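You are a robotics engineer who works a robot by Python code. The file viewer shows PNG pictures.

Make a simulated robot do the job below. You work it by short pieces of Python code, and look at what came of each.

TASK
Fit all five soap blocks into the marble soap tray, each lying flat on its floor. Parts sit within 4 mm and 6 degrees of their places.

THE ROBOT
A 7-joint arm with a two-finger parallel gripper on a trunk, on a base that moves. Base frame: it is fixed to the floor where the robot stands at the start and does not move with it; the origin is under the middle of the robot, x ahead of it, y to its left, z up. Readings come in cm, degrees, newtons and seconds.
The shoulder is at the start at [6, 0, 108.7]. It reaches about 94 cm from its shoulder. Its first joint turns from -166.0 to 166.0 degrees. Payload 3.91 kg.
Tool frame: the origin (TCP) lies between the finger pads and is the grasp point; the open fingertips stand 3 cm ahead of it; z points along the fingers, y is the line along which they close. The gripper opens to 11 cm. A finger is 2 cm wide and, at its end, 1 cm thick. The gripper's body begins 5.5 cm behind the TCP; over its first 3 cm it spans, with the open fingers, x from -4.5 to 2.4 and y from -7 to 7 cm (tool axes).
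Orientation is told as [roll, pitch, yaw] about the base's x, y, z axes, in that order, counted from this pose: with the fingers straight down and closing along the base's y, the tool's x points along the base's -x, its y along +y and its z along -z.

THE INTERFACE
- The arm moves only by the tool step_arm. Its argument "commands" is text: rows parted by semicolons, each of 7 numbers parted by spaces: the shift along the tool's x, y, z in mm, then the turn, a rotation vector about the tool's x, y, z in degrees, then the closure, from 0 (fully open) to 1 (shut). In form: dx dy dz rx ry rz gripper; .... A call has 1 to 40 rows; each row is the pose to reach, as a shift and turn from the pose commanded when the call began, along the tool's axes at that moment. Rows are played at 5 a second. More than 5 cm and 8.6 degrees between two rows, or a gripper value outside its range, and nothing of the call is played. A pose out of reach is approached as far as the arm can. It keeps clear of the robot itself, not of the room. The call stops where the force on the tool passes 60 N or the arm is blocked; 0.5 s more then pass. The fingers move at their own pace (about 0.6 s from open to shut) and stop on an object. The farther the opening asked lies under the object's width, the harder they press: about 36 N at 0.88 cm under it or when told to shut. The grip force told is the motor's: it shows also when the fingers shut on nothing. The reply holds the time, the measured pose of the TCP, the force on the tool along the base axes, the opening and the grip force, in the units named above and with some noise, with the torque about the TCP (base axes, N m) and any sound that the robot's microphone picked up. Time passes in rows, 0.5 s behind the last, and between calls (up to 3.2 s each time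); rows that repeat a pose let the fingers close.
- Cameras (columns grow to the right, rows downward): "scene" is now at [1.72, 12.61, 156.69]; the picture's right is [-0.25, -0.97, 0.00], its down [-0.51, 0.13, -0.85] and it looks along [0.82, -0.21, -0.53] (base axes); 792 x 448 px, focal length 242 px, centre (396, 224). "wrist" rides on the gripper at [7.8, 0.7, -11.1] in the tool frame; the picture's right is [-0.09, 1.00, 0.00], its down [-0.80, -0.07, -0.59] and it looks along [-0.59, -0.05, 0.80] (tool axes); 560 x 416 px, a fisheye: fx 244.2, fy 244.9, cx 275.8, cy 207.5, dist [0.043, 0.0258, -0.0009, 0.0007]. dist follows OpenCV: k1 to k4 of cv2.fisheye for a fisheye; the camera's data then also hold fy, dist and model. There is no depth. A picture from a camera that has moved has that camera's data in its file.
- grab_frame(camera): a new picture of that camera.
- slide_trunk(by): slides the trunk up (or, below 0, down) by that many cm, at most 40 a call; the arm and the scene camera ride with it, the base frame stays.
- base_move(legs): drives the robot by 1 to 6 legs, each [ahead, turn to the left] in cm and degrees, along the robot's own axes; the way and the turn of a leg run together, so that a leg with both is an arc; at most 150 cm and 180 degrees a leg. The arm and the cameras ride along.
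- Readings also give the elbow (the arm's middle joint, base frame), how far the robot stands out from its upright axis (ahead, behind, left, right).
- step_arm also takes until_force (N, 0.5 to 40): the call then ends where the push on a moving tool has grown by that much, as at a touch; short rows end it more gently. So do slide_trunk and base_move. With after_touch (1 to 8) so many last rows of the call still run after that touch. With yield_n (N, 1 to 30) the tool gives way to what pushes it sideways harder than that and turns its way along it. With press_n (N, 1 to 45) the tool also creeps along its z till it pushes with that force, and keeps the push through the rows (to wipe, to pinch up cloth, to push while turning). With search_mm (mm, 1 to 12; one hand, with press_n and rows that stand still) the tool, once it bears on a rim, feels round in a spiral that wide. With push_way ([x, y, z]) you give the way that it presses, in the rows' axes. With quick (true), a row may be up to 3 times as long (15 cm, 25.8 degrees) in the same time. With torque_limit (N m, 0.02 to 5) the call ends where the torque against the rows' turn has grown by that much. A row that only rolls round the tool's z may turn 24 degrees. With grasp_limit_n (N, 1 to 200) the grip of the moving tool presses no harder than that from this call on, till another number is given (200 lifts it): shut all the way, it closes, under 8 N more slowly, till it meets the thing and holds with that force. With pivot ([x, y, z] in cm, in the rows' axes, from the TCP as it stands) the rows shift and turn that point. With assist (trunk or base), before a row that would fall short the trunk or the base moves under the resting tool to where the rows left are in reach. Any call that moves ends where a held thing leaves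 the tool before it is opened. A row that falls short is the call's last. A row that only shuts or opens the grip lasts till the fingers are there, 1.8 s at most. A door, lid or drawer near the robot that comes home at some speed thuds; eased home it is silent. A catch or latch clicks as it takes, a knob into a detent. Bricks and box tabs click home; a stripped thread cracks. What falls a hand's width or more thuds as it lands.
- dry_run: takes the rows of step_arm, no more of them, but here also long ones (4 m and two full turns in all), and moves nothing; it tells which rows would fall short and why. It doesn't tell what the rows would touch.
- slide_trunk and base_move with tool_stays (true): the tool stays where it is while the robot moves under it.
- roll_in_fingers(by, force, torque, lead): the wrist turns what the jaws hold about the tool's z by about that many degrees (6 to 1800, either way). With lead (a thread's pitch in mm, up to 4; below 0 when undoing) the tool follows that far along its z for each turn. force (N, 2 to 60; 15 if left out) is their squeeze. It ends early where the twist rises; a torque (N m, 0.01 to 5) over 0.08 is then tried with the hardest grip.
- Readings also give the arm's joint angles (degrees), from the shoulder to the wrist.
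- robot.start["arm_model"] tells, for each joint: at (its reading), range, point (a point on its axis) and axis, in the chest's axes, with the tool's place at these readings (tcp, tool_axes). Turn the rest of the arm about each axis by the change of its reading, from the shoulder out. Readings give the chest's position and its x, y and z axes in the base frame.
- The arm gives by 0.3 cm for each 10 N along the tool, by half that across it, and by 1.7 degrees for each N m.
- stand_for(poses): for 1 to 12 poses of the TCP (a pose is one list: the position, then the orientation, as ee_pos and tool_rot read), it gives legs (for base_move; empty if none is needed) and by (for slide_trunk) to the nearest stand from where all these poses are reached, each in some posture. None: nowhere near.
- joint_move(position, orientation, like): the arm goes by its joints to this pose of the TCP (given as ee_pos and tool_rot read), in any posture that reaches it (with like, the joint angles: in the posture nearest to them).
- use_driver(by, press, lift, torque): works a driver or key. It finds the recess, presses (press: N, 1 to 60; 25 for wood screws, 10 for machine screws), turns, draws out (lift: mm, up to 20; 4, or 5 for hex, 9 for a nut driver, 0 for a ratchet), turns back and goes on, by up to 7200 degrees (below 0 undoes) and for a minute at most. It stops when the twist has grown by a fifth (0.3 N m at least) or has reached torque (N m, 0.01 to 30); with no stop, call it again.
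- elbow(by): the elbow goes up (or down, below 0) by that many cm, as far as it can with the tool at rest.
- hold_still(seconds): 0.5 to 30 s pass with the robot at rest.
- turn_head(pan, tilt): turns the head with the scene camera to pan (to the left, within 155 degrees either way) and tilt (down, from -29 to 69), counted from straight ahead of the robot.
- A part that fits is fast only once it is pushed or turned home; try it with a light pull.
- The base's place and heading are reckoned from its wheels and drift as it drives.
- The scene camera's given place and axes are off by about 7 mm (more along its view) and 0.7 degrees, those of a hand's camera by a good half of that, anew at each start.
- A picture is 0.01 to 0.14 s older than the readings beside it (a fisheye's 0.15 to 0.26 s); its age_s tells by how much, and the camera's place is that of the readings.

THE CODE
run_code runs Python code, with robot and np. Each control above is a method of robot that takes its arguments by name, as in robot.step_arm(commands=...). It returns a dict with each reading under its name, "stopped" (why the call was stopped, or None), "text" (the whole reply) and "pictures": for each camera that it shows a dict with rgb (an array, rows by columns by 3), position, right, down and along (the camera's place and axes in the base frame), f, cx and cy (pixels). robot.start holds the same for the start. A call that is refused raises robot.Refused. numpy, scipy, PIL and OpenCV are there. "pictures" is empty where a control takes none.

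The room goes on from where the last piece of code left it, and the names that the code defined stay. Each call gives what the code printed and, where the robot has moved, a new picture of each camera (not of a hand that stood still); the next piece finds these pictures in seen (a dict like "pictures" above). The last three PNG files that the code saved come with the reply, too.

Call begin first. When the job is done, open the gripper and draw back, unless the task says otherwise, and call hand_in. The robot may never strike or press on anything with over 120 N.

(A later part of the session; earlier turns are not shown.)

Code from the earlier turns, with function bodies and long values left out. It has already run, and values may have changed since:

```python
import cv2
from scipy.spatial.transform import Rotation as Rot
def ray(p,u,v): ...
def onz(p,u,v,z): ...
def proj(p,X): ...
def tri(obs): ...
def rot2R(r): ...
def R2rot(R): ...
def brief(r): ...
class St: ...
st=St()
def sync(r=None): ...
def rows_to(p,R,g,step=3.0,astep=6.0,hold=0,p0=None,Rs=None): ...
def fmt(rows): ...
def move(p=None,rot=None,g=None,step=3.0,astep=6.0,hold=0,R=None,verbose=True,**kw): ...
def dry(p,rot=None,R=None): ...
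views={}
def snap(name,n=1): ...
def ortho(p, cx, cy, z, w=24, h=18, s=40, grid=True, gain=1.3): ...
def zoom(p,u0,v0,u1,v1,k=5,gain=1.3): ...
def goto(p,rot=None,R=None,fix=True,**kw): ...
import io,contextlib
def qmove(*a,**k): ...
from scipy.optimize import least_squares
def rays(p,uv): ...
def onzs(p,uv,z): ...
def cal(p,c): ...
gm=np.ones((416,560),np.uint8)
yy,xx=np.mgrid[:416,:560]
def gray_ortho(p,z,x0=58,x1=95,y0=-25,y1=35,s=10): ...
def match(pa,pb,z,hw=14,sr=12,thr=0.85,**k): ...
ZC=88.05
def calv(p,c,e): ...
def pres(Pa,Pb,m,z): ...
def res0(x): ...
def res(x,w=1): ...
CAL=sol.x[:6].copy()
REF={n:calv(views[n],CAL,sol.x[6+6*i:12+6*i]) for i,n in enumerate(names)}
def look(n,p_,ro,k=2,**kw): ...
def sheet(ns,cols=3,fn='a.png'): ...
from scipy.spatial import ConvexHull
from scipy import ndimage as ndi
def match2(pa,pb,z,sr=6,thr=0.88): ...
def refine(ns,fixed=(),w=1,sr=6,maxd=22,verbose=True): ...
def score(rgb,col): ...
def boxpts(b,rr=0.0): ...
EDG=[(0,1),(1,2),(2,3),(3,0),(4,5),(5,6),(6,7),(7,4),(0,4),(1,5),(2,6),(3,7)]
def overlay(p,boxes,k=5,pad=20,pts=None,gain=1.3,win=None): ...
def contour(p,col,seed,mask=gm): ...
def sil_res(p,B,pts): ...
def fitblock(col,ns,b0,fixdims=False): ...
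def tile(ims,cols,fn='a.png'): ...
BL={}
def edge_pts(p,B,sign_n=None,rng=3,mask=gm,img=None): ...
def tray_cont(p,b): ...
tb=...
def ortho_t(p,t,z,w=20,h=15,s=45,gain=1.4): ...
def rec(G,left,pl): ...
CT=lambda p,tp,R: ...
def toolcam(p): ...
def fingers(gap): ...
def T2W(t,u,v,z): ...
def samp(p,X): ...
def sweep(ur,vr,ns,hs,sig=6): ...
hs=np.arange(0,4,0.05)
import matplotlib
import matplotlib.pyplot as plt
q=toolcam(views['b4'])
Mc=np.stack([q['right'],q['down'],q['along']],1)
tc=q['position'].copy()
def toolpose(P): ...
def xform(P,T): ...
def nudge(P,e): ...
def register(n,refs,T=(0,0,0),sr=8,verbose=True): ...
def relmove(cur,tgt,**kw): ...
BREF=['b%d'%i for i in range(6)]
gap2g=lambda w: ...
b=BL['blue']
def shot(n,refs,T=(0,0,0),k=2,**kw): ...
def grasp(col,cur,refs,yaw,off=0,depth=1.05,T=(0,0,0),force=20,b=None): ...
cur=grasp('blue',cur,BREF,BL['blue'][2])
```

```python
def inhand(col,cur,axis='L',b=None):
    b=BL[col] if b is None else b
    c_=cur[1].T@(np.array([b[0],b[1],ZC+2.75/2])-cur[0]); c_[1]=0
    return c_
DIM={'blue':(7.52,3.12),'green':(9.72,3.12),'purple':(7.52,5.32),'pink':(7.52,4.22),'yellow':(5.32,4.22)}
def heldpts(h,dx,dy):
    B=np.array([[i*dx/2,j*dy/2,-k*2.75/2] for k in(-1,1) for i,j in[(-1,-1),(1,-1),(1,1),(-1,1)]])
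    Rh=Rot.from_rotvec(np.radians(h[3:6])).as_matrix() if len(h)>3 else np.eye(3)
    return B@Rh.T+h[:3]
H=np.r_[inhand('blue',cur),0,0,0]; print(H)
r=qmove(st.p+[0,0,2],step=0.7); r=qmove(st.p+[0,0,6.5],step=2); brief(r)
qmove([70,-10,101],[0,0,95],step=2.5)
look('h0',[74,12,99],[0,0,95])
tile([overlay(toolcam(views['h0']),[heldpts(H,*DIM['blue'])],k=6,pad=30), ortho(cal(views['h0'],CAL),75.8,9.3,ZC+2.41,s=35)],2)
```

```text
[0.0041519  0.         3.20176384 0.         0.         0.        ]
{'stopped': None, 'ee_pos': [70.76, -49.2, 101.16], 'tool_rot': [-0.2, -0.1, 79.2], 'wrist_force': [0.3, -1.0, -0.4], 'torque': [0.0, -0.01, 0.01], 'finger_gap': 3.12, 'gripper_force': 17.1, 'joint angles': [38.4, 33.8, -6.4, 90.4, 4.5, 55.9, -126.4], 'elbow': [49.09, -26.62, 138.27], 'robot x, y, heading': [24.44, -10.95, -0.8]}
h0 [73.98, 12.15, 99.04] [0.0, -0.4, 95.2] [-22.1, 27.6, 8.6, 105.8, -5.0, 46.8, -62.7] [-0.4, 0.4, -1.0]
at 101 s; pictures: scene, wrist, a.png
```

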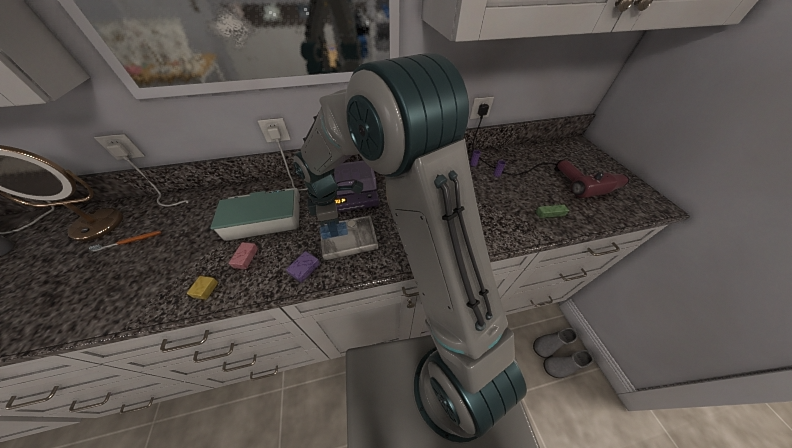

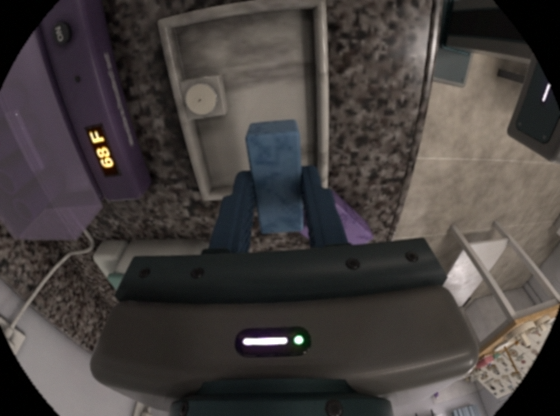

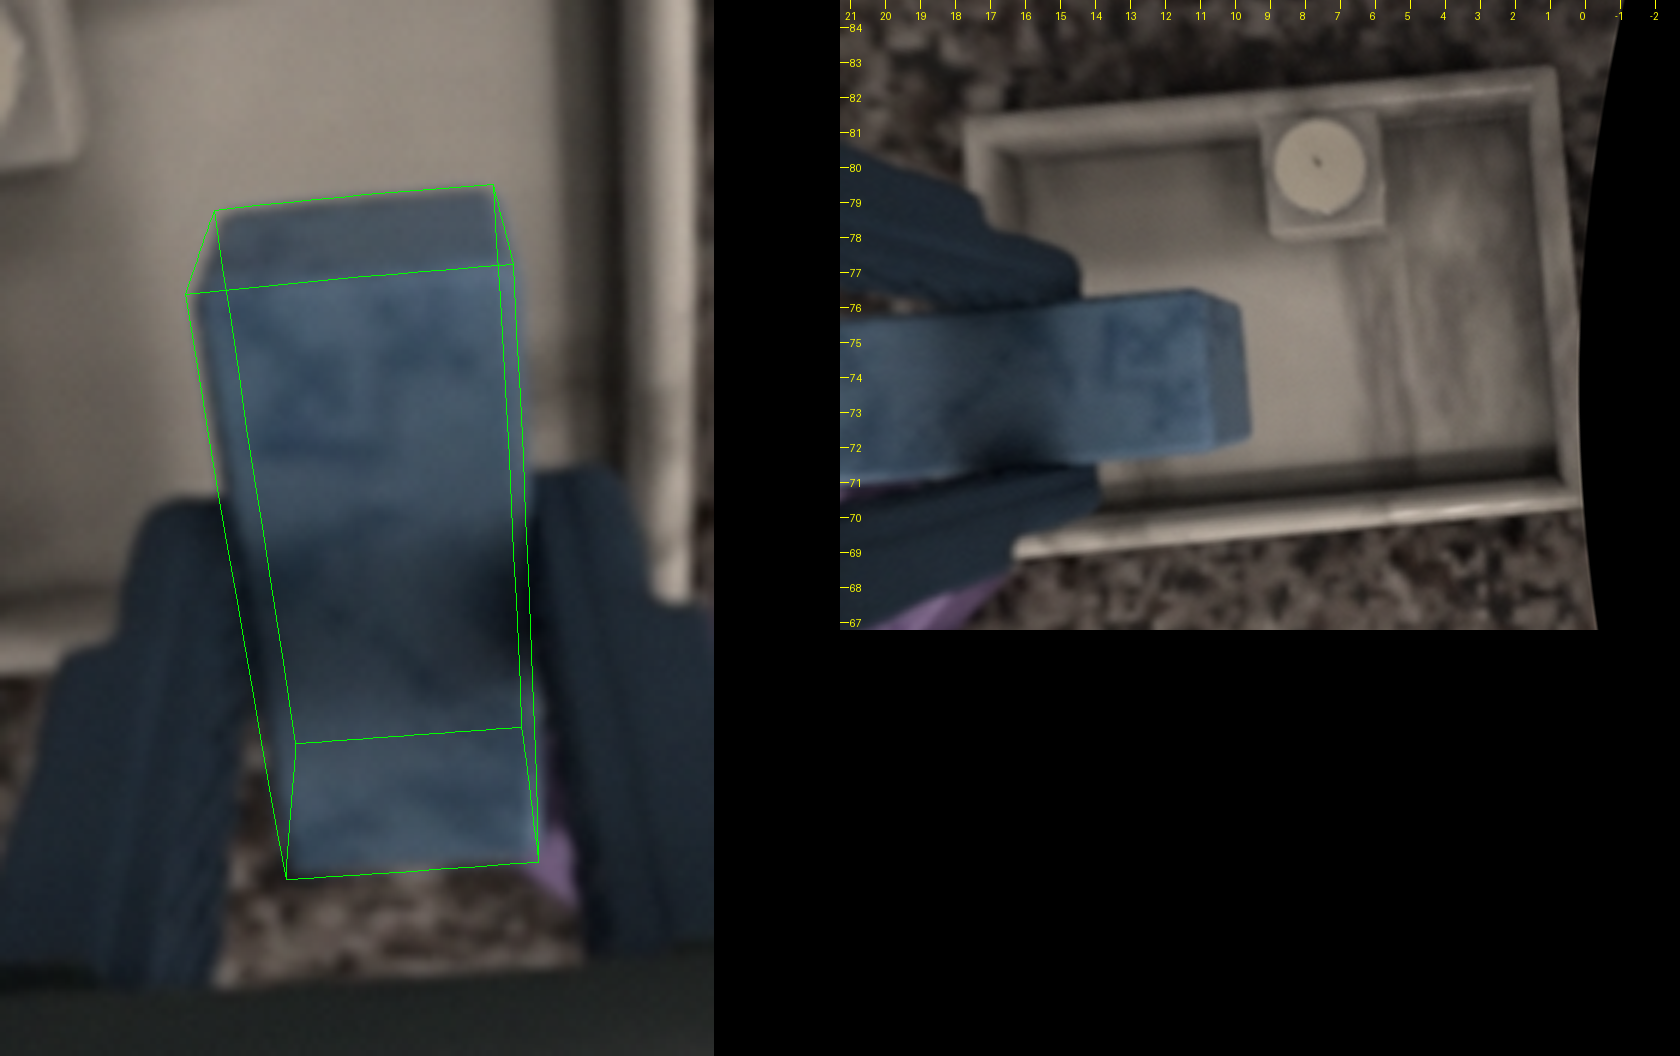

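```python
def sil_edges(p,B):
    o=p['position']; ax=B.mean(0)-o; ax/=np.linalg.norm(ax); e1=np.cross(ax,[1,0.1,0]); e1/=np.linalg.norm(e1); E=np.stack([e1,np.cross(ax,e1),ax])
    q=(B-o)@E.T; hv=ConvexHull(q[:,:2]/q[:,2:]).vertices
    return list(zip(hv,np.roll(hv,-1)))
def guided(p,B,edges=None,rng=3.5,mask=None,dens=4,thr=1.0,excl=None):
    rgb=np.asarray(p['rgb'],float); cen=proj(p,B.mean(0)); ss=np.arange(-rng,rng+.01,0.25); out=[]
    for i,j in (edges or sil_edges(p,B)):
        L=np.linalg.norm(B[i]-B[j]); 
        if np.linalg.norm(proj(p,B[i])-proj(p,B[j]))<18: continue
        for t in np.linspace(0.35/L,1-0.35/L,int(L*dens)):
            X=B[i]+t*(B[j]-B[i])
            if excl is not None and excl(X): continue
            c0=proj(p,X); d=proj(p,X+0.01*(B[j]-B[i]))-c0; d/=np.linalg.norm(d); n=np.array([d[1],-d[0]]); n*=np.sign(n@(c0-cen))
            qq=c0+ss[:,None]*n
            if qq.min()<3 or qq[:,1].max()>412 or qq[:,0].max()>556: continue
            if mask is not None and mask[qq[:,1].astype(int),qq[:,0].astype(int)].min()==0: continue
            pr=np.stack([np.mean([ndi.map_coordinates(rgb[...,ch],[qq[:,1]+k*d[1],qq[:,0]+k*d[0]],order=3,prefilter=False) for k in(-1.5,0,1.5)],0) for ch in range(3)],1)
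            gr=np.linalg.norm(np.gradient(pr,axis=0),axis=1); k=gr.argmax()
            if k<2 or k>len(ss)-3 or gr[k]<thr: continue
            wv=np.maximum(gr-0.7*gr[k],0); out.append((i,j,*(c0+n*(wv@ss)/wv.sum())))
    return np.array(out)
def edge_res(p,B,E):
    o=p['position']; i=E[:,0].astype(int); j=E[:,1].astype(int)
    n=np.cross(B[i]-o,B[j]-o); n/=np.linalg.norm(n,axis=1)[:,None]
    return (rays(p,E[:,2:])*n).sum(1)*244
def fitheld(n,H0,dx,dy):
    p=toolcam(views[n]); H=H0.copy()
    for it in range(3):
        E=guided(p,heldpts(H,dx,dy),excl=lambda X:(-3.0<X[0]<1.8 and abs(X[1]-H[1])>dy/2-0.1),rng=3.5 if it==0 else 2.5)
        f=lambda h:np.r_[edge_res(p,heldpts(h,dx,dy),E),(h-H0)*[1,1,40,6,4,1]]
        so=least_squares(f,H,loss='soft_l1',f_scale=0.5); H=so.x
    print('held',H.round(2),'res',np.median(abs(so.fun)).round(2),len(E))
    return H,overlay(p,[heldpts(H,dx,dy)],k=6,pad=20,pts=E[:,2:],gain=1.7)
H,im=fitheld('h0',np.r_[inhand('blue',cur),0,0,0],*DIM['blue'])
AREF=['t0','t2','t3','t4','t5','t6','t7','t9']+['a%d'%i for i in range(9)]
curh=register('h0',AREF,sr=12)
def traymodel(t):
    def bx(u0,u1,v0,v1,z0,z1): return np.array([T2W(t,u,v,ZC+z) for z in(z0,z1) for u,v in[(u0,v0),(u1,v0),(u1,v1),(u0,v1)]])
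    return [bx(-6.29,6.29,-8.51,8.51,0,2.41),bx(-5.5,5.5,-7.7,7.7,1.15,2.41),bx(2.2,5.5,-3.3,0,1.15,2.41)]
tile([im,overlay(REF['h0'],traymodel(tb),k=5,pad=10,gain=1.7)],2)
```

```text
held [-0.02  0.06  3.21 -0.    0.05 -0.13] res 0.19 42
h0 n 124 res 0.21 tool [73.51 12.59 99.49] [-1.58 -0.58 95.63] vs readings [-0.32  0.42  0.42] [-1.56 -0.25  0.47]
at 101 s; pictures: a.png
```

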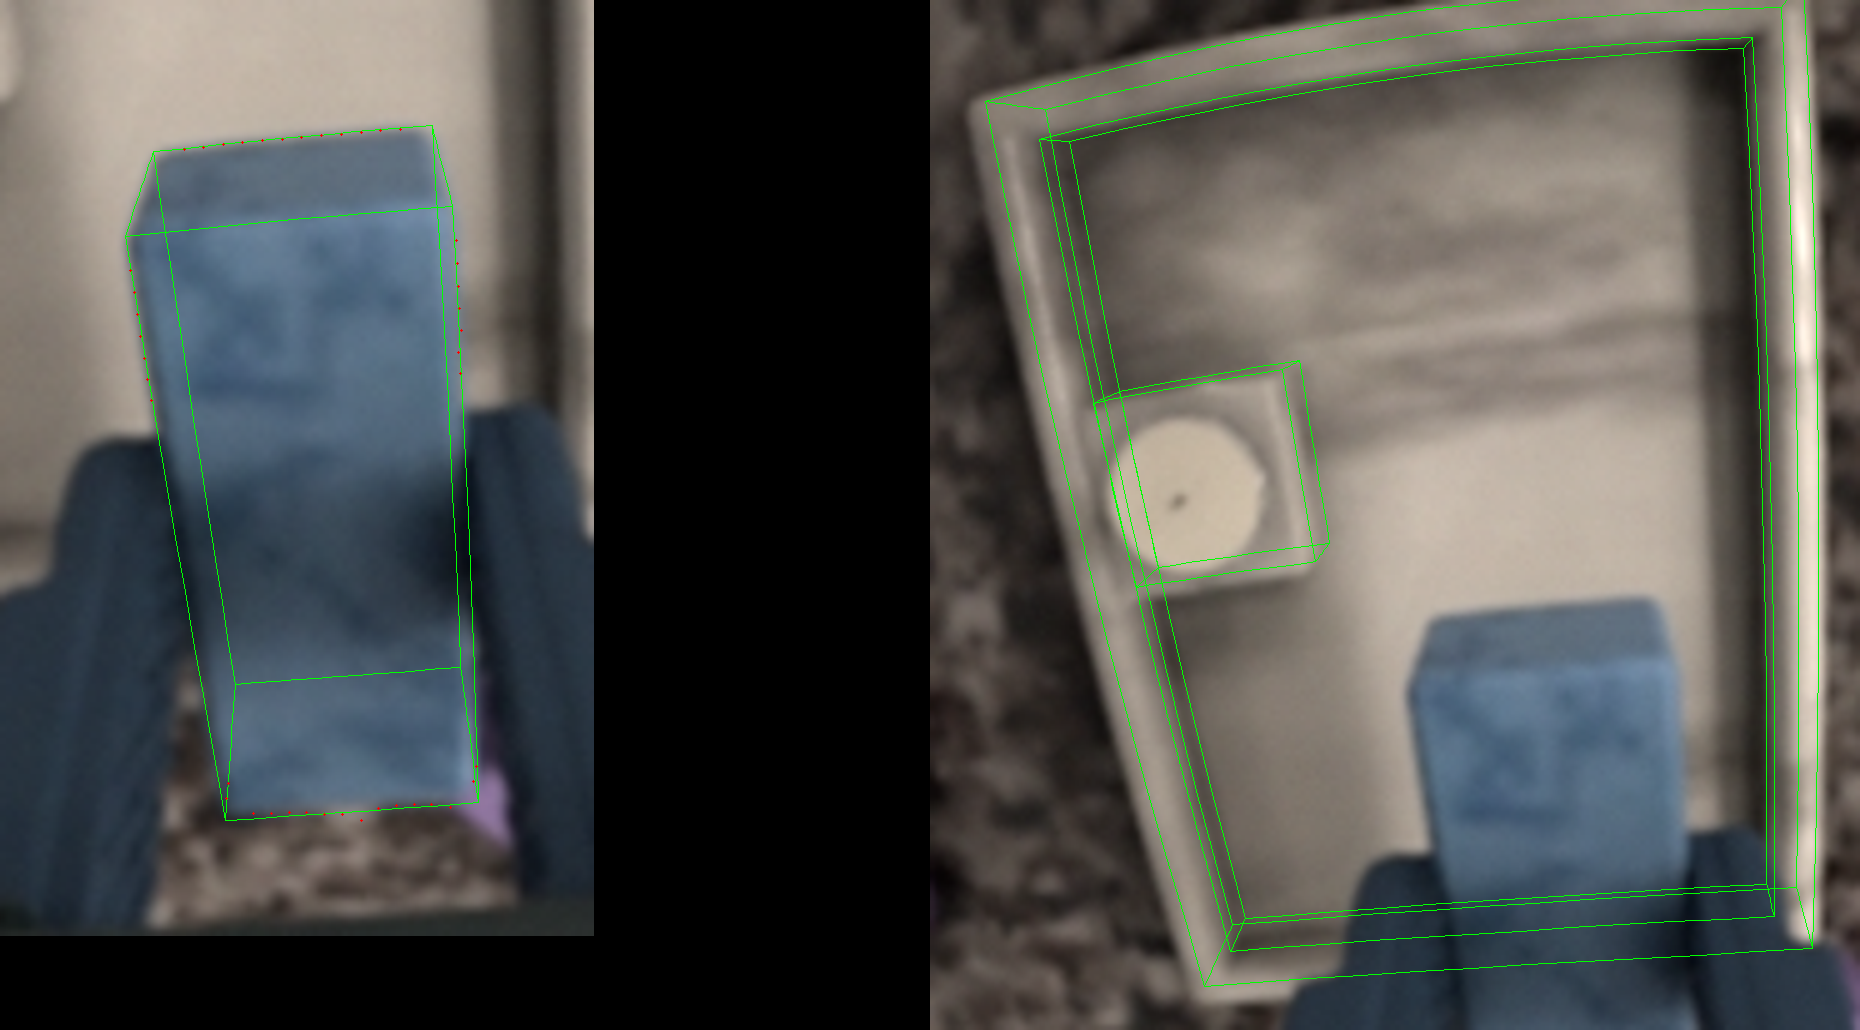

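```python
def abox(x0,x1,y0,y1,h): return np.array([[x,y,ZC+z] for z in(0,h) for x,y in[(x0,y0),(x1,y0),(x1,y1),(x0,y1)]])
def paint(m,p,B,dil=3):
    pts=np.vstack([B[i]+np.linspace(0,1,12)[:,None]*(B[j]-B[i]) for i,j in EDG])
    if ((pts-p['position'])@p['along']).max()<0: return
    uv=proj(p,pts); t=np.zeros_like(m)
    for f_ in [(0,1,2,3),(4,5,6,7),(0,1,5,4),(1,2,6,5),(2,3,7,6),(3,0,4,7)]:
        poly=np.vstack([B[f_[k]]+np.linspace(0,1,10)[:,None]*(B[f_[(k+1)%4]]-B[f_[k]]) for k in range(4)])
        cv2.fillPoly(t,[np.clip(proj(p,poly),-2000,2000).round().astype(np.int32)],1)
    m[cv2.dilate(t,np.ones((2*dil+1,2*dil+1),np.uint8))>0]=0
def handmask(p,held=None):
    m=np.ones((416,560),np.uint8); m[np.hypot(xx-276,yy-207)>272]=0; m[:3]=0
    cv2.fillPoly(m,[np.array([[110,250],[440,230],[455,260],[490,416],[80,416]])],0)
    gap=p['rd']['finger_gap'] if 'rd' in p else 11; q=toolcam(p)
    for s_ in(-1,1):
        paint(m,q,np.array([[i,s_*(gap/2+(j+1)/2*1.2),k] for k in(3,0) for i,j in[(-1,-1),(1,-1),(1,1),(-1,1)]]))
        paint(m,q,np.array([[i,s_*(gap/2+(j+1)/2*2),k] for k in(0.2,-6) for i,j in[(-1,-1),(1,-1),(1,1),(-1,1)]]))
    if held is not None: paint(m,q,held)
    return m
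FIXED=[abox(87,105,-5,17,12),abox(82,100,24,51,8),abox(61,88,-20,-9,4)]
def ground_mask(P,extra=()):
    m=handmask(P,P.get('held'))
    for B in FIXED+[traymodel(tb)[0]]+list(extra): paint(m,P,B)
    return m
def gray_ortho(p,z,x0=58,x1=95,y0=-25,y1=35,s=10):
    xs=x0+np.arange(int((x1-x0)*s))/s; ys=y0+np.arange(int((y1-y0)*s))/s
    X=np.stack(list(np.meshgrid(xs,ys,indexing='ij'))+[np.full((len(xs),len(ys)),z)],-1)
    uv=proj(p,X).astype(np.float32)
    g=cv2.remap(np.asarray(p['rgb'],np.float32).mean(-1),uv[...,0],uv[...,1],cv2.INTER_CUBIC)
    m=cv2.remap(p.get('mask',gm),uv[...,0],uv[...,1],cv2.INTER_NEAREST)
    D=np.linalg.norm(X-p['position'],axis=-1); m[D>38]=0
    return g,m,X
def colmask(P):
    a=np.asarray(P['rgb'],np.float32); a=cv2.GaussianBlur(a,(0,0),1.5); 
    ch=np.linalg.norm(a/(a.mean(-1,keepdims=True)+8)-np.array([1.0,0.87,0.81]),axis=-1)
    sat=(a.max(-1)-a.min(-1))/(a.max(-1)+10)
    bad=(sat>0.33)|((a[...,2]-a[...,0])>6)|((a[...,1]-a[...,0])>4)
    return (cv2.dilate(cv2.erode(bad.astype(np.uint8),np.ones((3,3),np.uint8)),np.ones((11,11),np.uint8))==0).astype(np.uint8)
for n in AREF+BREF: REF[n]['mask']=ground_mask(REF[n])*colmask(REF[n])
def register(n,refs,T=(0,0,0),sr=8,verbose=True,held=None,pw=1.0):
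    P=xform(cal(views[n],CAL),T); P['held']=held; P00=P; e=np.zeros(6)
    for it in range(2):
        P=nudge(P00,e); P['mask']=ground_mask(P)*colmask(P)
        rs=sorted(refs,key=lambda k:np.linalg.norm(REF[k]['position']-P['position']))[:7]
        mm=P['position']
        MM={k:match(P,REF[k],ZC,hw=11,sr=sr if it==0 else 4,thr=0.85,x0=57.5,x1=92,y0=mm[1]-25,y1=mm[1]+25) for k in rs}; MM={k:m for k,m in MM.items() if len(m)>2}
        Xs=np.vstack([onzs(REF[k],m[:,2:],ZC) for k,m in MM.items()]); uv=np.vstack([m[:,:2] for m in MM.values()])
        f=lambda e:np.r_[(proj(nudge(P00,e),Xs)-uv).ravel()]
        pri=lambda e:e*np.array([2,2,0,0,0,3])*pw
        def g(e,s):
            r=f(e); return np.r_[np.sign(r)*s*np.sqrt(np.log1p((r/s)**2)),pri(e)]
        e=least_squares(lambda e:np.r_[f(e),pri(e)],e,loss='soft_l1',f_scale=0.5).x
        e=least_squares(g,e,args=(0.3,)).x
    m=P['mask']; P=nudge(P00,e); P['mask']=m; P['uv']=uv
    REF[n]=P; tp,R=toolpose(P); tp0,R0_=toolpose(P00)
    if verbose: print(n,'n',len(uv),'res',np.median(abs(f(e))).round(2),'tool',tp.round(2),R2rot(R).round(2),'vs readings',(tp-tp0).round(2),(R2rot(R)-R2rot(R0_)).round(2))
    return tp,R
np.set_printoptions(suppress=True)
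curh=register('h0',AREF,sr=12,held=heldpts(H,*DIM['blue']))
def fittray(ns,t0):
    t=np.array(t0,float)
    for it in range(2):
        Es={}
        for n in ns:
            P=REF[n]; Es[n]=guided(P,traymodel(t)[0],mask=handmask(P,P.get('held'))*colmask(P),dens=2,thr=2)
        f=lambda x:np.concatenate([edge_res(REF[n],traymodel(x)[0],Es[n]) for n in ns])
        so=least_squares(f,t[:3],loss='cauchy',f_scale=0.4); t[:3]=so.x
    print('tray',t[:3].round(2),'d',(t[:3]-tb[:3]).round(2),'res',np.median(abs(so.fun)).round(2),len(so.fun)); return t,Es
t_,Es=fittray(['h0'],tb)
tile([overlay(REF['h0'],traymodel(tb),k=5,pad=10,gain=1.7,pts=Es['h0'][:,2:]),overlay(dict(REF['h0'],rgb=REF['h0']['rgb']*(0.4+0.6*REF['h0']['mask'][...,None])),traymodel(tb),k=2,win=(0,0,560,416),gain=1.7,pts=REF['h0']['uv'])],2)
```

```text
h0 n 243 res 0.08 tool [73.76 12.65 99.05] [ 0.06 -0.41 95.54] vs readings [-0.07  0.49 -0.03] [ 0.09 -0.08  0.39]
tray [75.81  9.28  5.45] d [-0.    0.01  0.02] res 0.34 72
at 101 s; pictures: none, as the robot has not moved
```

```python
TT=(0.0,0.47,0.39)
ZF=ZC+1.15
def target_tool(u,v,yawrel,H,zbot,t=None):
    t=tb if t is None else t
    Rb=rot2R([0,0,t[2]+yawrel]); Rh=Rot.from_rotvec(np.radians([0,0,H[5]])).as_matrix()
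    R=Rb@Rh.T; c_=T2W(t,u,v,zbot+2.75/2)
    return c_-R@H[:3],R
def block_in_tray(cur,H,t=None):
    t=tb if t is None else t
    c_=cur[0]+cur[1]@H[:3]; Rb=cur[1]@Rot.from_rotvec(np.radians(H[3:])).as_matrix()
    d=Rot.from_euler('z',-t[2],degrees=True).apply(c_-[t[0],t[1],0]); e=R2rot(Rb)
    return np.array([d[0],d[1],c_[2]-2.75/2-ZF,e[0],e[1],e[2]-t[2]])
cnt=[0]
def hshot(H,dims,**k):
    cnt[0]+=1; n='s%d'%cnt[0]; st.n=n
    cur=shot(n,AREF,TT,held=heldpts(H,*dims),sr=6,**k); print('   block u,v,h,tilt,yaw',block_in_tray(cur,H).round(2),'F',st.last.get('mean force'),'gap',st.last['finger_gap']); return cur
def show(H,dims,cur,fn='a.png',k=5,extra=()):
    B=heldpts(H,*dims)@cur[1].T+cur[0]
    overlay(REF[st.n],traymodel(tb)+[B]+list(extra),k=k,pad=10,gain=1.7).save(fn)
dims=DIM['blue']
tg=target_tool(3.8,3.85,90,H,ZC+3.6); print(tg[0])
r=relmove(curh,tg,step=1.5,hold=2,until_force=4); cur=hshot(H,dims)
t_,Es=fittray([st.n],tb)
show(H,dims,cur,'c.png')
```

```text
[79.29026205 13.44878589 96.23252693]
s1 n 122 res 0.06 tool [79.42 13.45 96.12] [ 0.22  0.03 95.39] vs readings [-0.12 -0.03  0.04] [ 0.15 -0.04  0.43]
   block u,v,h,tilt,yaw [ 3.92  3.83  2.34  0.22  0.09 90.08] F [0.25, 0.35, -0.65] gap 3.12
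tray [75.78  9.31  5.62] d [-0.03  0.04  0.19] res 0.13 57
at 105 s; pictures: scene, wrist, c.png
```

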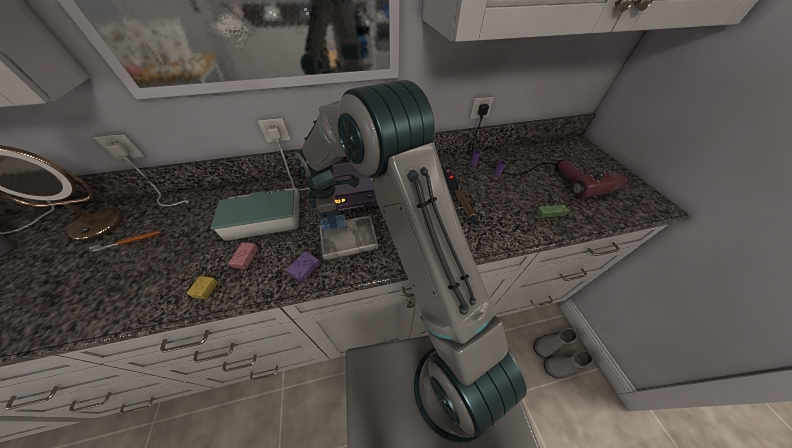

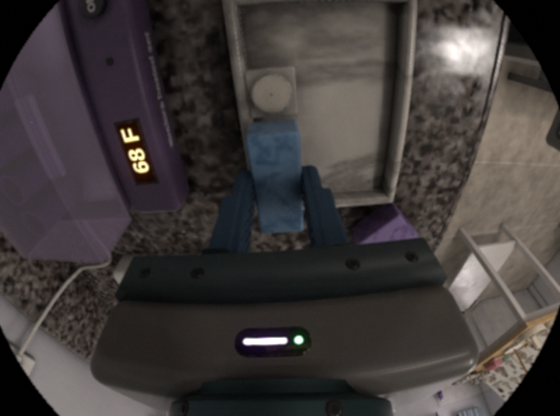

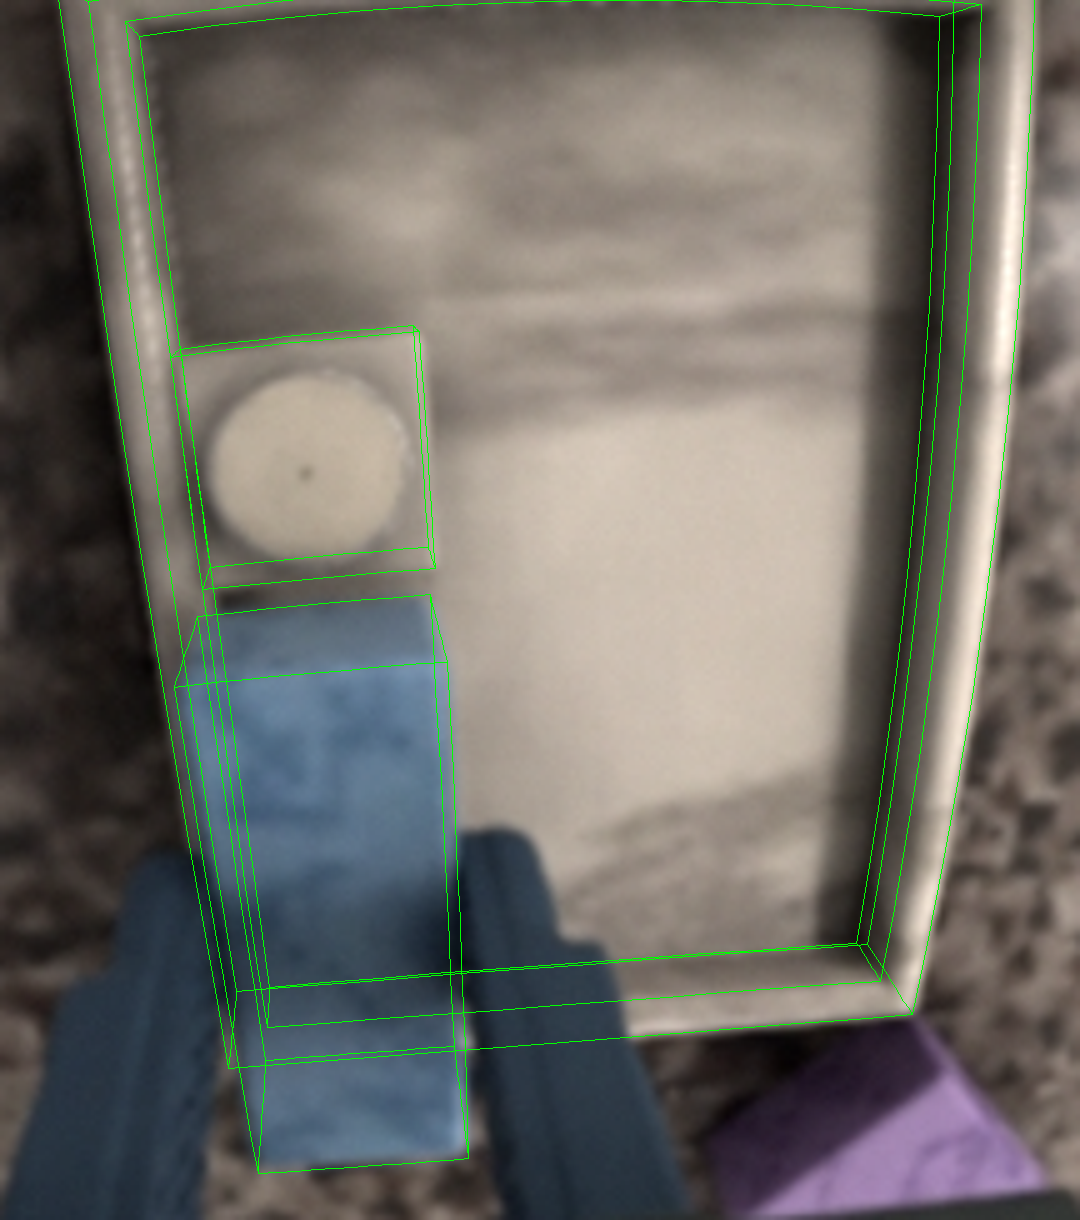

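```python
def servo(cur,u,v,yawrel,h,H,dims,tol=0.04,it=4):
    for i in range(it):
        e=block_in_tray(cur,H)
        if abs(e[0]-u)<tol and abs(e[1]-v)<tol and abs(e[2]-h)<0.15 and abs((e[5]-yawrel+180)%360-180)<0.3: break
        r=relmove(cur,target_tool(u,v,yawrel,H,ZF+h),step=0.8,hold=1,until_force=3); cur=hshot(H,dims)
        if r['stopped']: break
    return cur
def down(cur,d,f=2.5,step=0.12):
    dz=cur[1].T@np.array([0,0,-d])
    r=qmove(st.p+st.R@dz,step=step,until_force=f); print(r['stopped'],r['ee_pos'],r['wrist_force']); return r
cur=servo(cur,3.82,3.85,90,1.55,H,dims)
r=down(cur,0.8); cur=hshot(H,dims)
show(H,dims,cur,'c.png')
```

```text
s2 n 121 res 0.07 tool [79.32 13.54 95.29] [-0.28  0.21 95.01] vs readings [ 0.06  0.04 -0.03] [ 0.1  -0.05 -0.03]
   block u,v,h,tilt,yaw [ 3.85  3.93  1.5  -0.28  0.26 89.71] F [0.11, 0.71, -0.85] gap 3.12
s3 n 123 res 0.07 tool [79.34 13.45 95.36] [ 0.17  0.1  95.51] vs readings [ 0.09  0.   -0.06] [ 0.14 -0.13 -0.07]
   block u,v,h,tilt,yaw [ 3.84  3.84  1.58  0.17  0.16 90.2 ] F [0.29, 0.05, -1.22] gap 3.12
STOPPED clock: 108.4
ee_pos: [79.39, 12.9, 95.17]
tool_rot: [0.1, 0.1, 95.1]
wrist_force: [0.0, 2.1, -1.1]
torque: [0.01, -0.02, 0.0]
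finger_gap: 3.12
gripper_force: 17.8
joint angles: [-21.4, 37.6, 7.9, 95.5, -6.7, 47.5, -63.9]
elbow: [54.87, -1.12, 136.4]
joints allow a turn about the tool's z of: [280.0, -150.0]
trunk travel left (down, up): [-53.2, 7.8]
robot x, y, heading: [24.44, -10.95, -0.8]
stands out: [60.3, 25.1, 30.3, 25.8]
chest position: [24.73, -10.84, 108.63]
chest axes: [[0.9999, -0.015, -0.0001], [0.015, 0.9999, -0.0003], [0.0001, 0.0003, 1.0]]
head pan, tilt: [-10.0, 50.0]
stopped in row 5: the force on the tool changed by as much as was asked; the commanded pose now lies on the row's line, as far along as the tool got
stopped in row 5: the force on the tool changed by as much as was asked; the commanded pose now lies on the row's line, as far along as the tool got [79.39, 12.9, 95.17] [0.0, 2.1, -1.1]
s4 n 120 res 0.07 tool [79.24 13.39 95.05] [ 0.14 -0.   95.52] vs readings [-0.06 -0.1  -0.04] [ 0.12 -0.04 -0.14]
   block u,v,h,tilt,yaw [ 3.74  3.8   1.27  0.15  0.05 90.21] F [0.1, 1.11, 0.1] gap 3.12
at 109 s; pictures: scene, wrist, c.png
```

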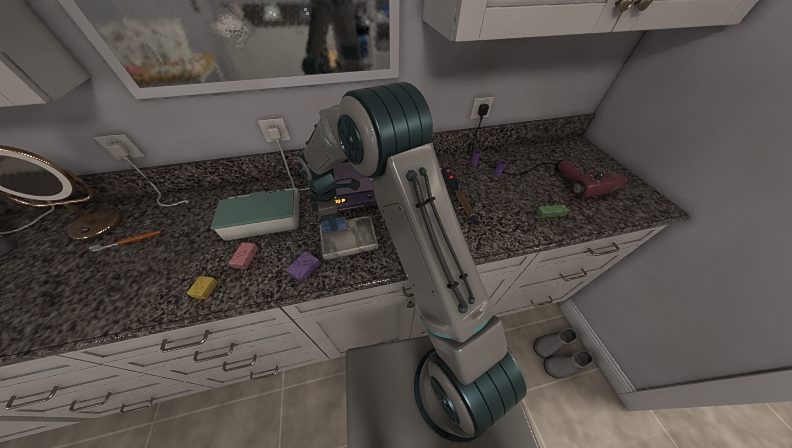

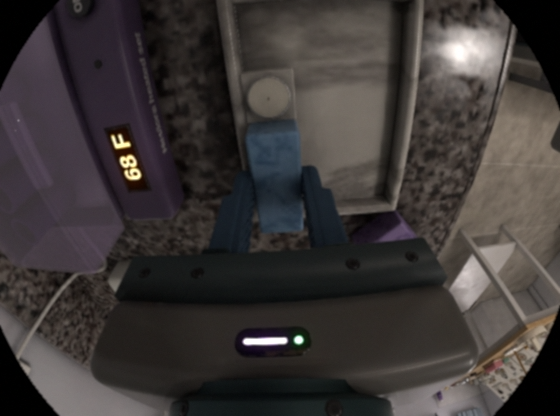

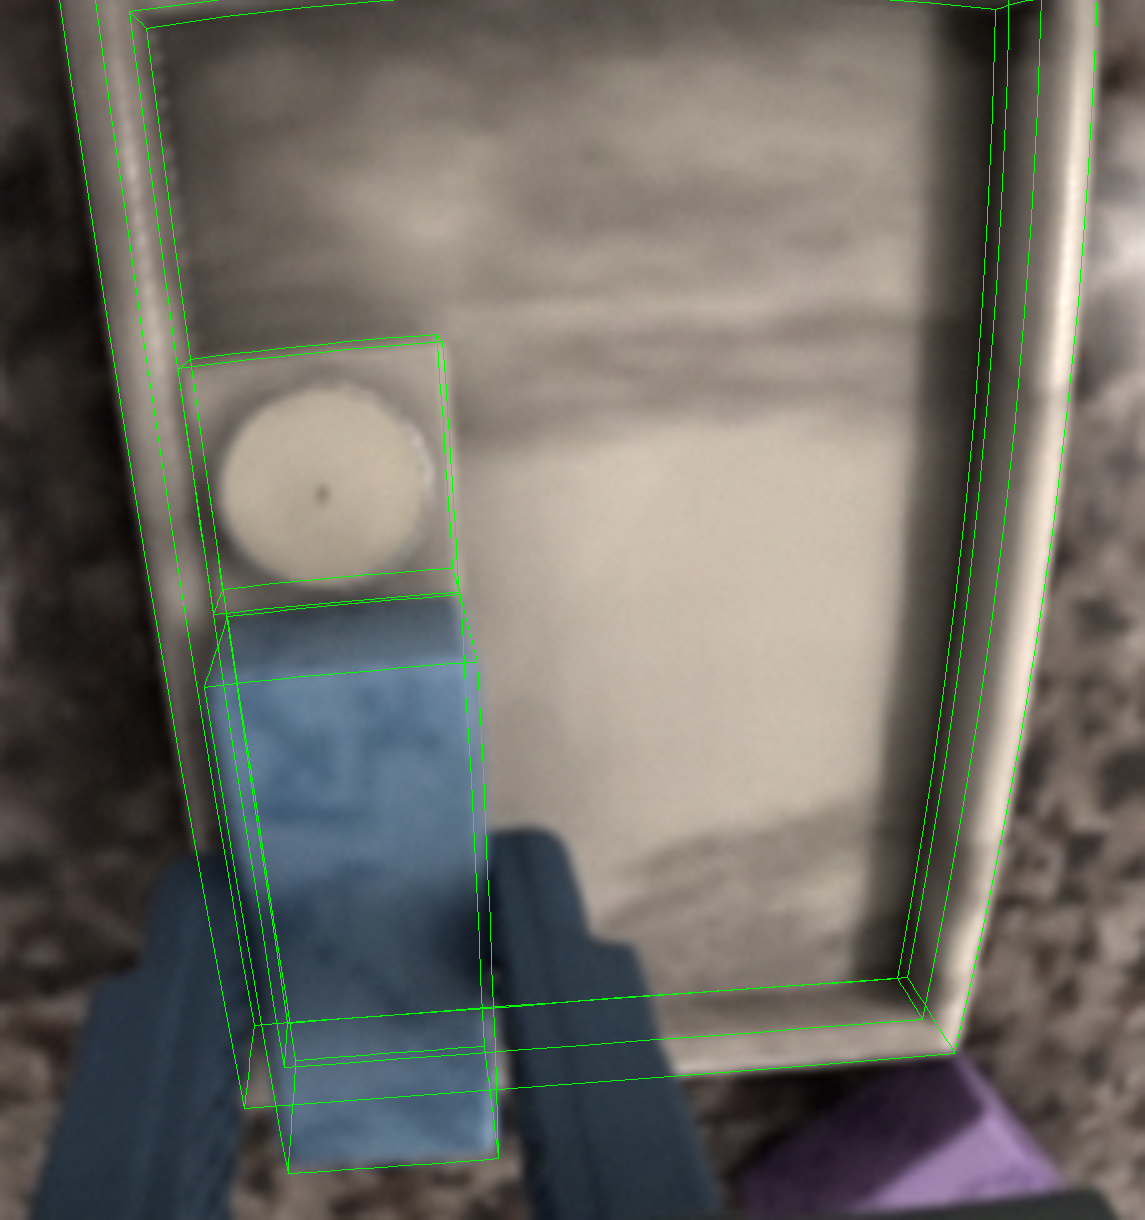

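```python
def qmove(*a,**k):
    with contextlib.redirect_stdout(io.StringIO()):
        r=move(*a,**k)
    if r['stopped']: print('STOPPED',r['stopped'][:70],r['ee_pos'],r['wrist_force'],r['torque'])
    return r
def shift(cur,du,dv,dz,**k):
    d=Rot.from_euler('z',tb[2],degrees=True).apply([du,dv,dz])
    return qmove(st.p+st.R@(cur[1].T@d),**k)
def down(cur,d,f=2.5,step=0.12): return shift(cur,0,0,-d,step=step,until_force=f)
shift(cur,0.03,0.1,0.12,step=0.2,hold=1); cur=hshot(H,dims)
r=down(cur,0.9,f=3); cur=hshot(H,dims)
```

```text
s5 n 117 res 0.07 tool [79.29 13.51 95.22] [ 0.21  0.12 95.52] vs readings [ 0.09  0.06 -0.13] [ 0.06 -0.03 -0.04]
   block u,v,h,tilt,yaw [ 3.8   3.91  1.43  0.22  0.17 90.22] F [0.32, 0.33, -0.65] gap 3.12
s6 n 117 res 0.06 tool [79.18 13.44 94.32] [ 0.15 -0.   95.52] vs readings [-0.01 -0.04 -0.07] [ 0.08 -0.07 -0.05]
   block u,v,h,tilt,yaw [ 3.68  3.85  0.54  0.16  0.05 90.22] F [0.2, 2.15, -0.8] gap 3.12
at 112 s; pictures: scene, wrist
```

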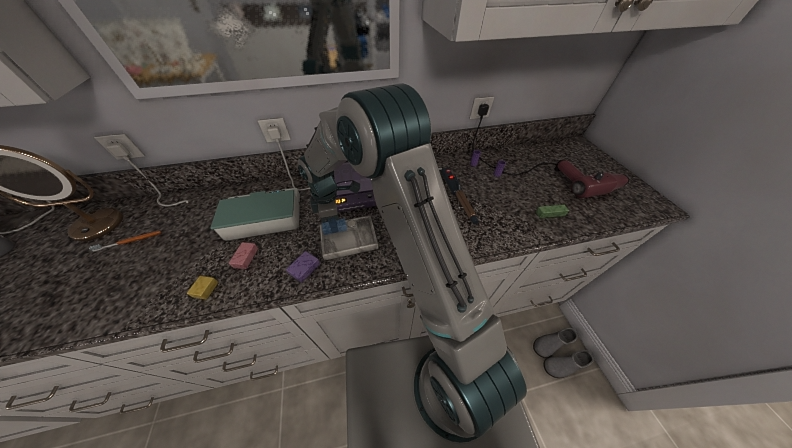

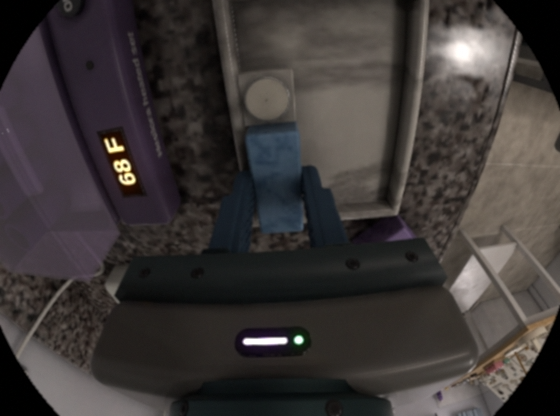

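```python
shift(cur,0.2,0.08,-0.2,step=0.1,hold=1,until_force=4); cur=hshot(H,dims)
r=down(cur,0.7,f=3); cur=hshot(H,dims)
t_,Es=fittray([st.n],tb)
show(H,dims,cur,'c.png')
```

```text
s7 n 115 res 0.07 tool [79.39 13.48 94.12] [ 0.35  0.09 95.56] vs readings [ 0.02  0.02 -0.06] [ 0.09 -0.1  -0.04]
   block u,v,h,tilt,yaw [ 3.89  3.87  0.33  0.36  0.15 90.25] F [-2.28, 0.16, -0.04] gap 3.12
STOPPED stopped in row 5: the force on the tool changed by as much as was aske [79.53, 12.92, 93.96] [-3.0, -0.7, 0.4] [0.09, 0.1, 0.02]
s8 n 116 res 0.07 tool [79.4  13.54 93.82] [ 0.38  0.03 95.55] vs readings [-0.    0.02 -0.16] [ 0.04 -0.02  0.01]
   block u,v,h,tilt,yaw [ 3.9   3.93  0.03  0.39  0.09 90.25] F [-3.34, -0.16, 0.73] gap 3.12
tray [75.8   9.32  5.72] d [-0.01  0.05  0.29] res 0.19 54
at 116 s; pictures: scene, wrist, c.png
```

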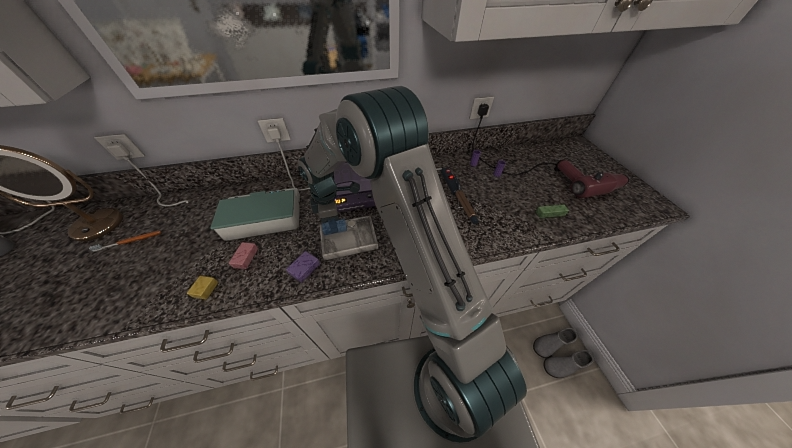

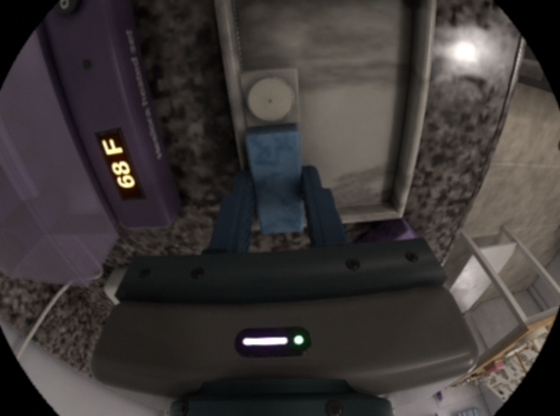

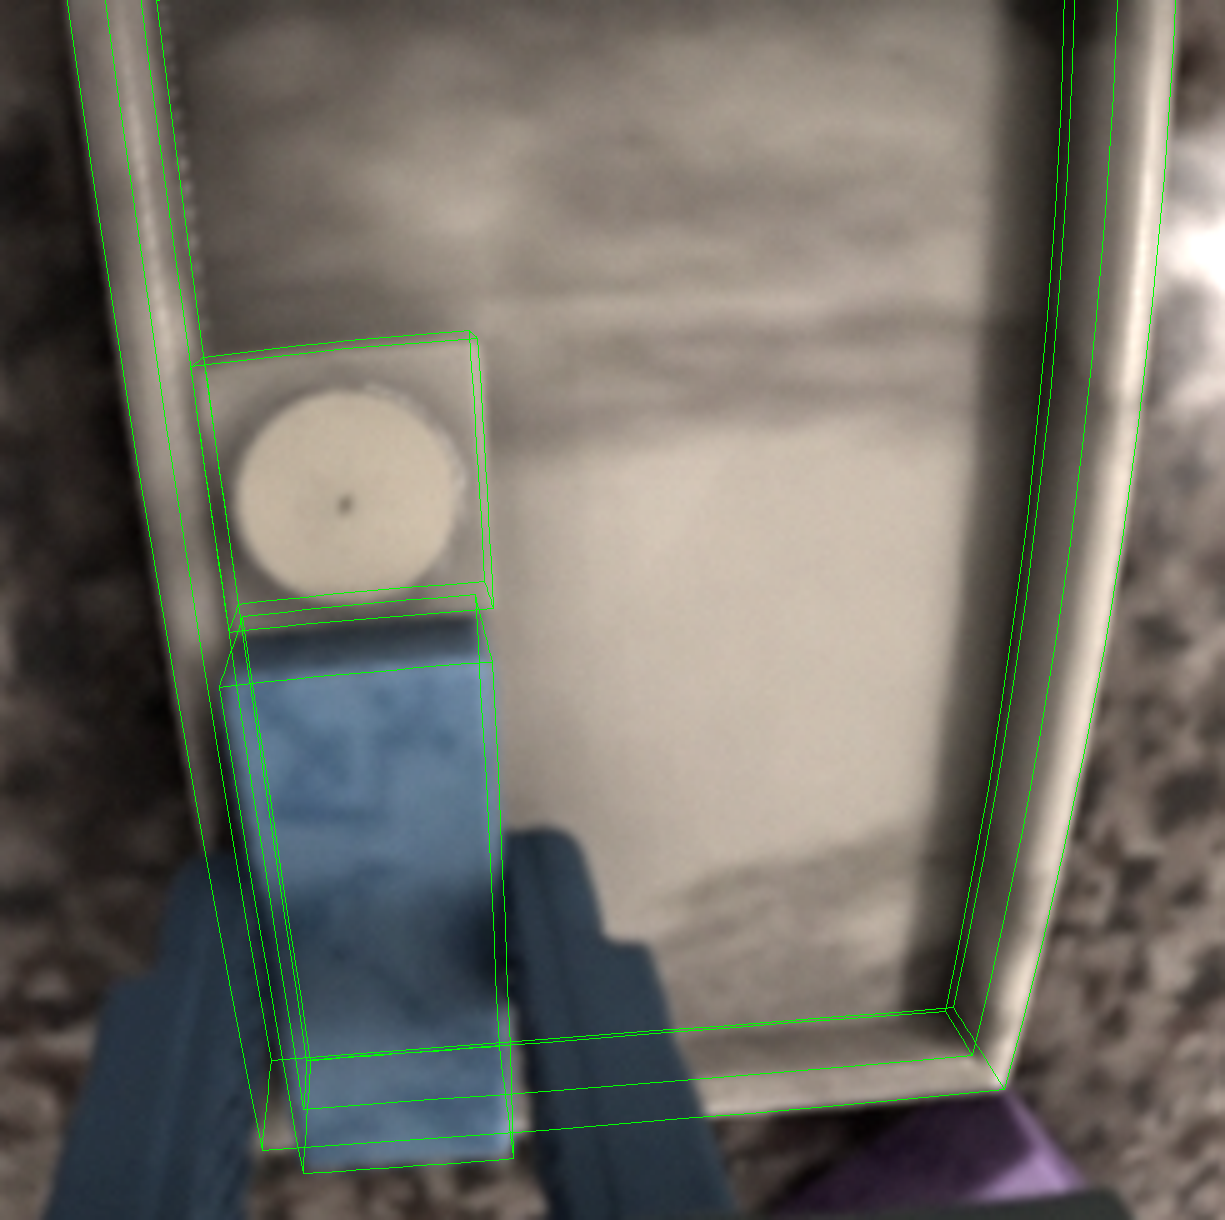

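```python
def release(cur,w,lift=4):
    r=qmove(g=gap2g(w+0.9),hold=4); print('gap',r['finger_gap'],r['wrist_force'])
    r=shift(cur,0,0,2,step=0.5); r=shift(cur,0,0,lift-2,step=1.5,hold=1)
shift(cur,-0.03,0,-0.02,step=0.1)
release(cur,3.12,5)
qmove([75,9,99],[0,0,50],g=0)
look('c0',[78,9,98],[0,0,0]); register('c0',AREF,TT)
t_,Es=fittray(['c0'],tb)
PL={}
def placed(col,u,v,yr): 
    c_=T2W(tb,u,v,0); return np.array([c_[0],c_[1],tb[2]+yr,*DIM[col],2.75,ZF])
def fitplaced(col,ns,b0):
    b=np.array(b0,float)
    b,cs=fitblock2(col,ns,b)
    d=Rot.from_euler('z',-tb[2],degrees=True).apply([b[0]-tb[0],b[1]-tb[1],0]); print(col,'u,v,yaw',d[:2].round(2),(b[2]-tb[2]).round(2)); return b
def fitblock2(col,ns,b):
    b=b.copy(); top=[(4,5),(5,6),(6,7),(7,4)]
    for it in range(3):
        Es={n:guided(REF[n],boxpts(b),edges=top,mask=handmask(REF[n]),rng=3 if it==0 else 2.5) for n in ns}
        f=lambda x:np.concatenate([edge_res(REF[n],boxpts(np.r_[x,b[3:]]),Es[n]) for n in ns if len(Es[n])])
        so=least_squares(f,b[:3],loss='cauchy',f_scale=0.5); b[:3]=so.x
    return b,Es
PL['blue']=fitplaced('blue',['c0'],placed('blue',3.9,3.9,90))
overlay(REF['c0'],traymodel(tb)+[PL['blue']],k=5,pad=10,gain=1.5).save('c.png')
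```

```text
gap 4.01 [0.3, 0.0, 0.5]
c0 [78.02, 9.07, 97.93] [0.2, -0.2, -0.2] [-33.2, 31.8, -12.4, 101.1, 9.0, 47.8, 15.9] [-0.4, -0.3, 0.6]
c0 n 302 res 0.06 tool [77.96  9.52 97.86] [ 0.23 -0.26  0.14] vs readings [-0.02 -0.01 -0.08] [ 0.01  0.01 -0.04]
tray [75.77  9.27  5.46] d [-0.04 -0.01  0.03] res 0.12 82
blue u,v,yaw [3.9  3.85] 89.45
at 124 s; pictures: scene, wrist, c.png
```

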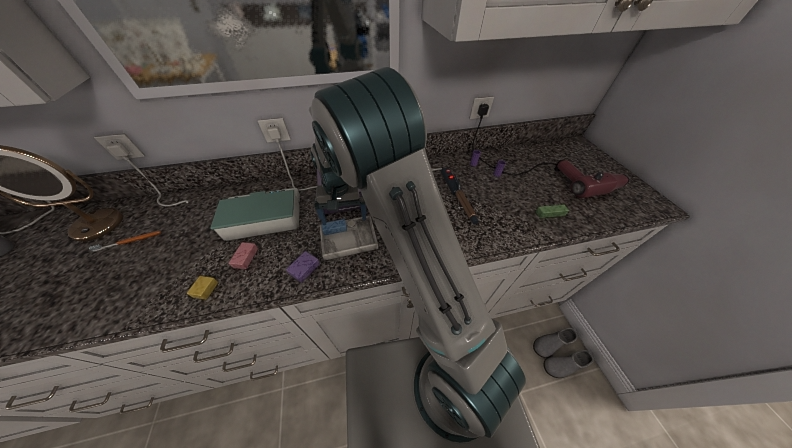

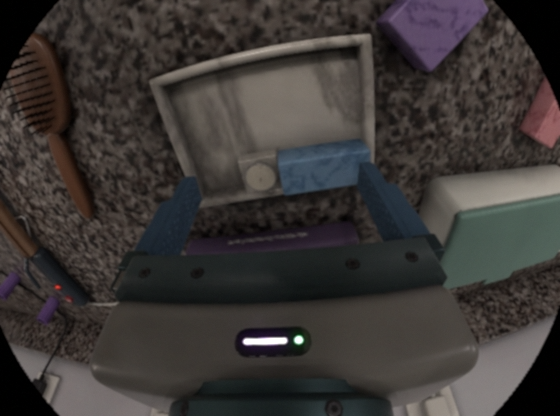

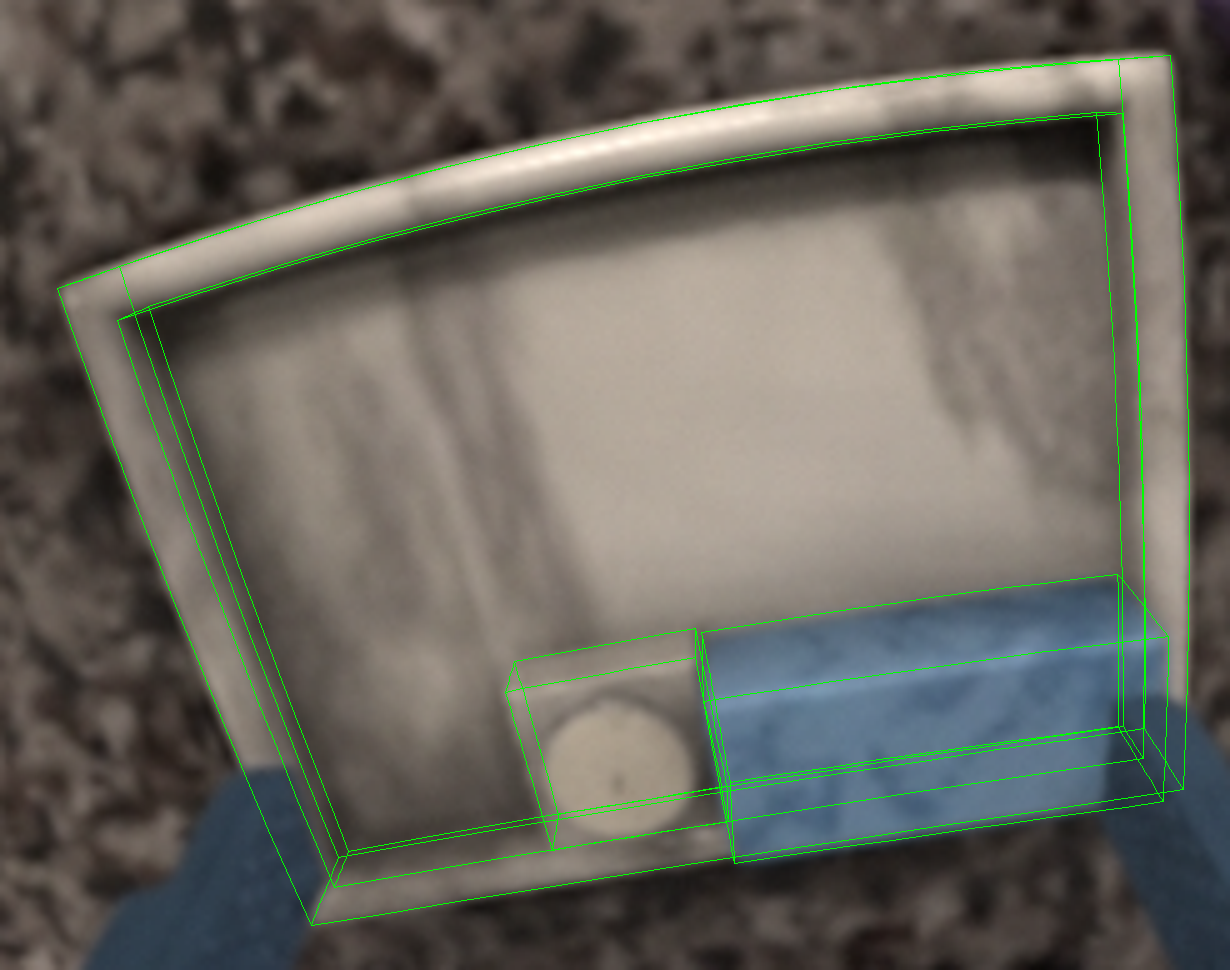

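```python
qmove([72,-10,101],[0,0,20],g=gap2g(6))
qmove([72,-55,100],[0,0,87])
b=BL['green']
look('pg0',[b[0],b[1],95.4],[0,0,b[2]])
cur=register('pg0',BREF)
overlay(REF['pg0'],[b],k=6,pad=30,gain=1.6).save('c.png')
```

```text
pg0 [75.07, -62.82, 95.17] [-0.1, -0.2, 86.9] [47.0, 58.3, -3.9, 53.9, 3.9, 68.0, -138.3] [1.4, -0.4, 0.5]
pg0 n 239 res 0.09 tool [ 74.92 -62.82  95.3 ] [ 0.07 -0.57 86.82] vs readings [ 0.07 -0.03  0.01] [ 0.23 -0.2  -0.06]
at 132 s; pictures: scene, wrist, c.png
```

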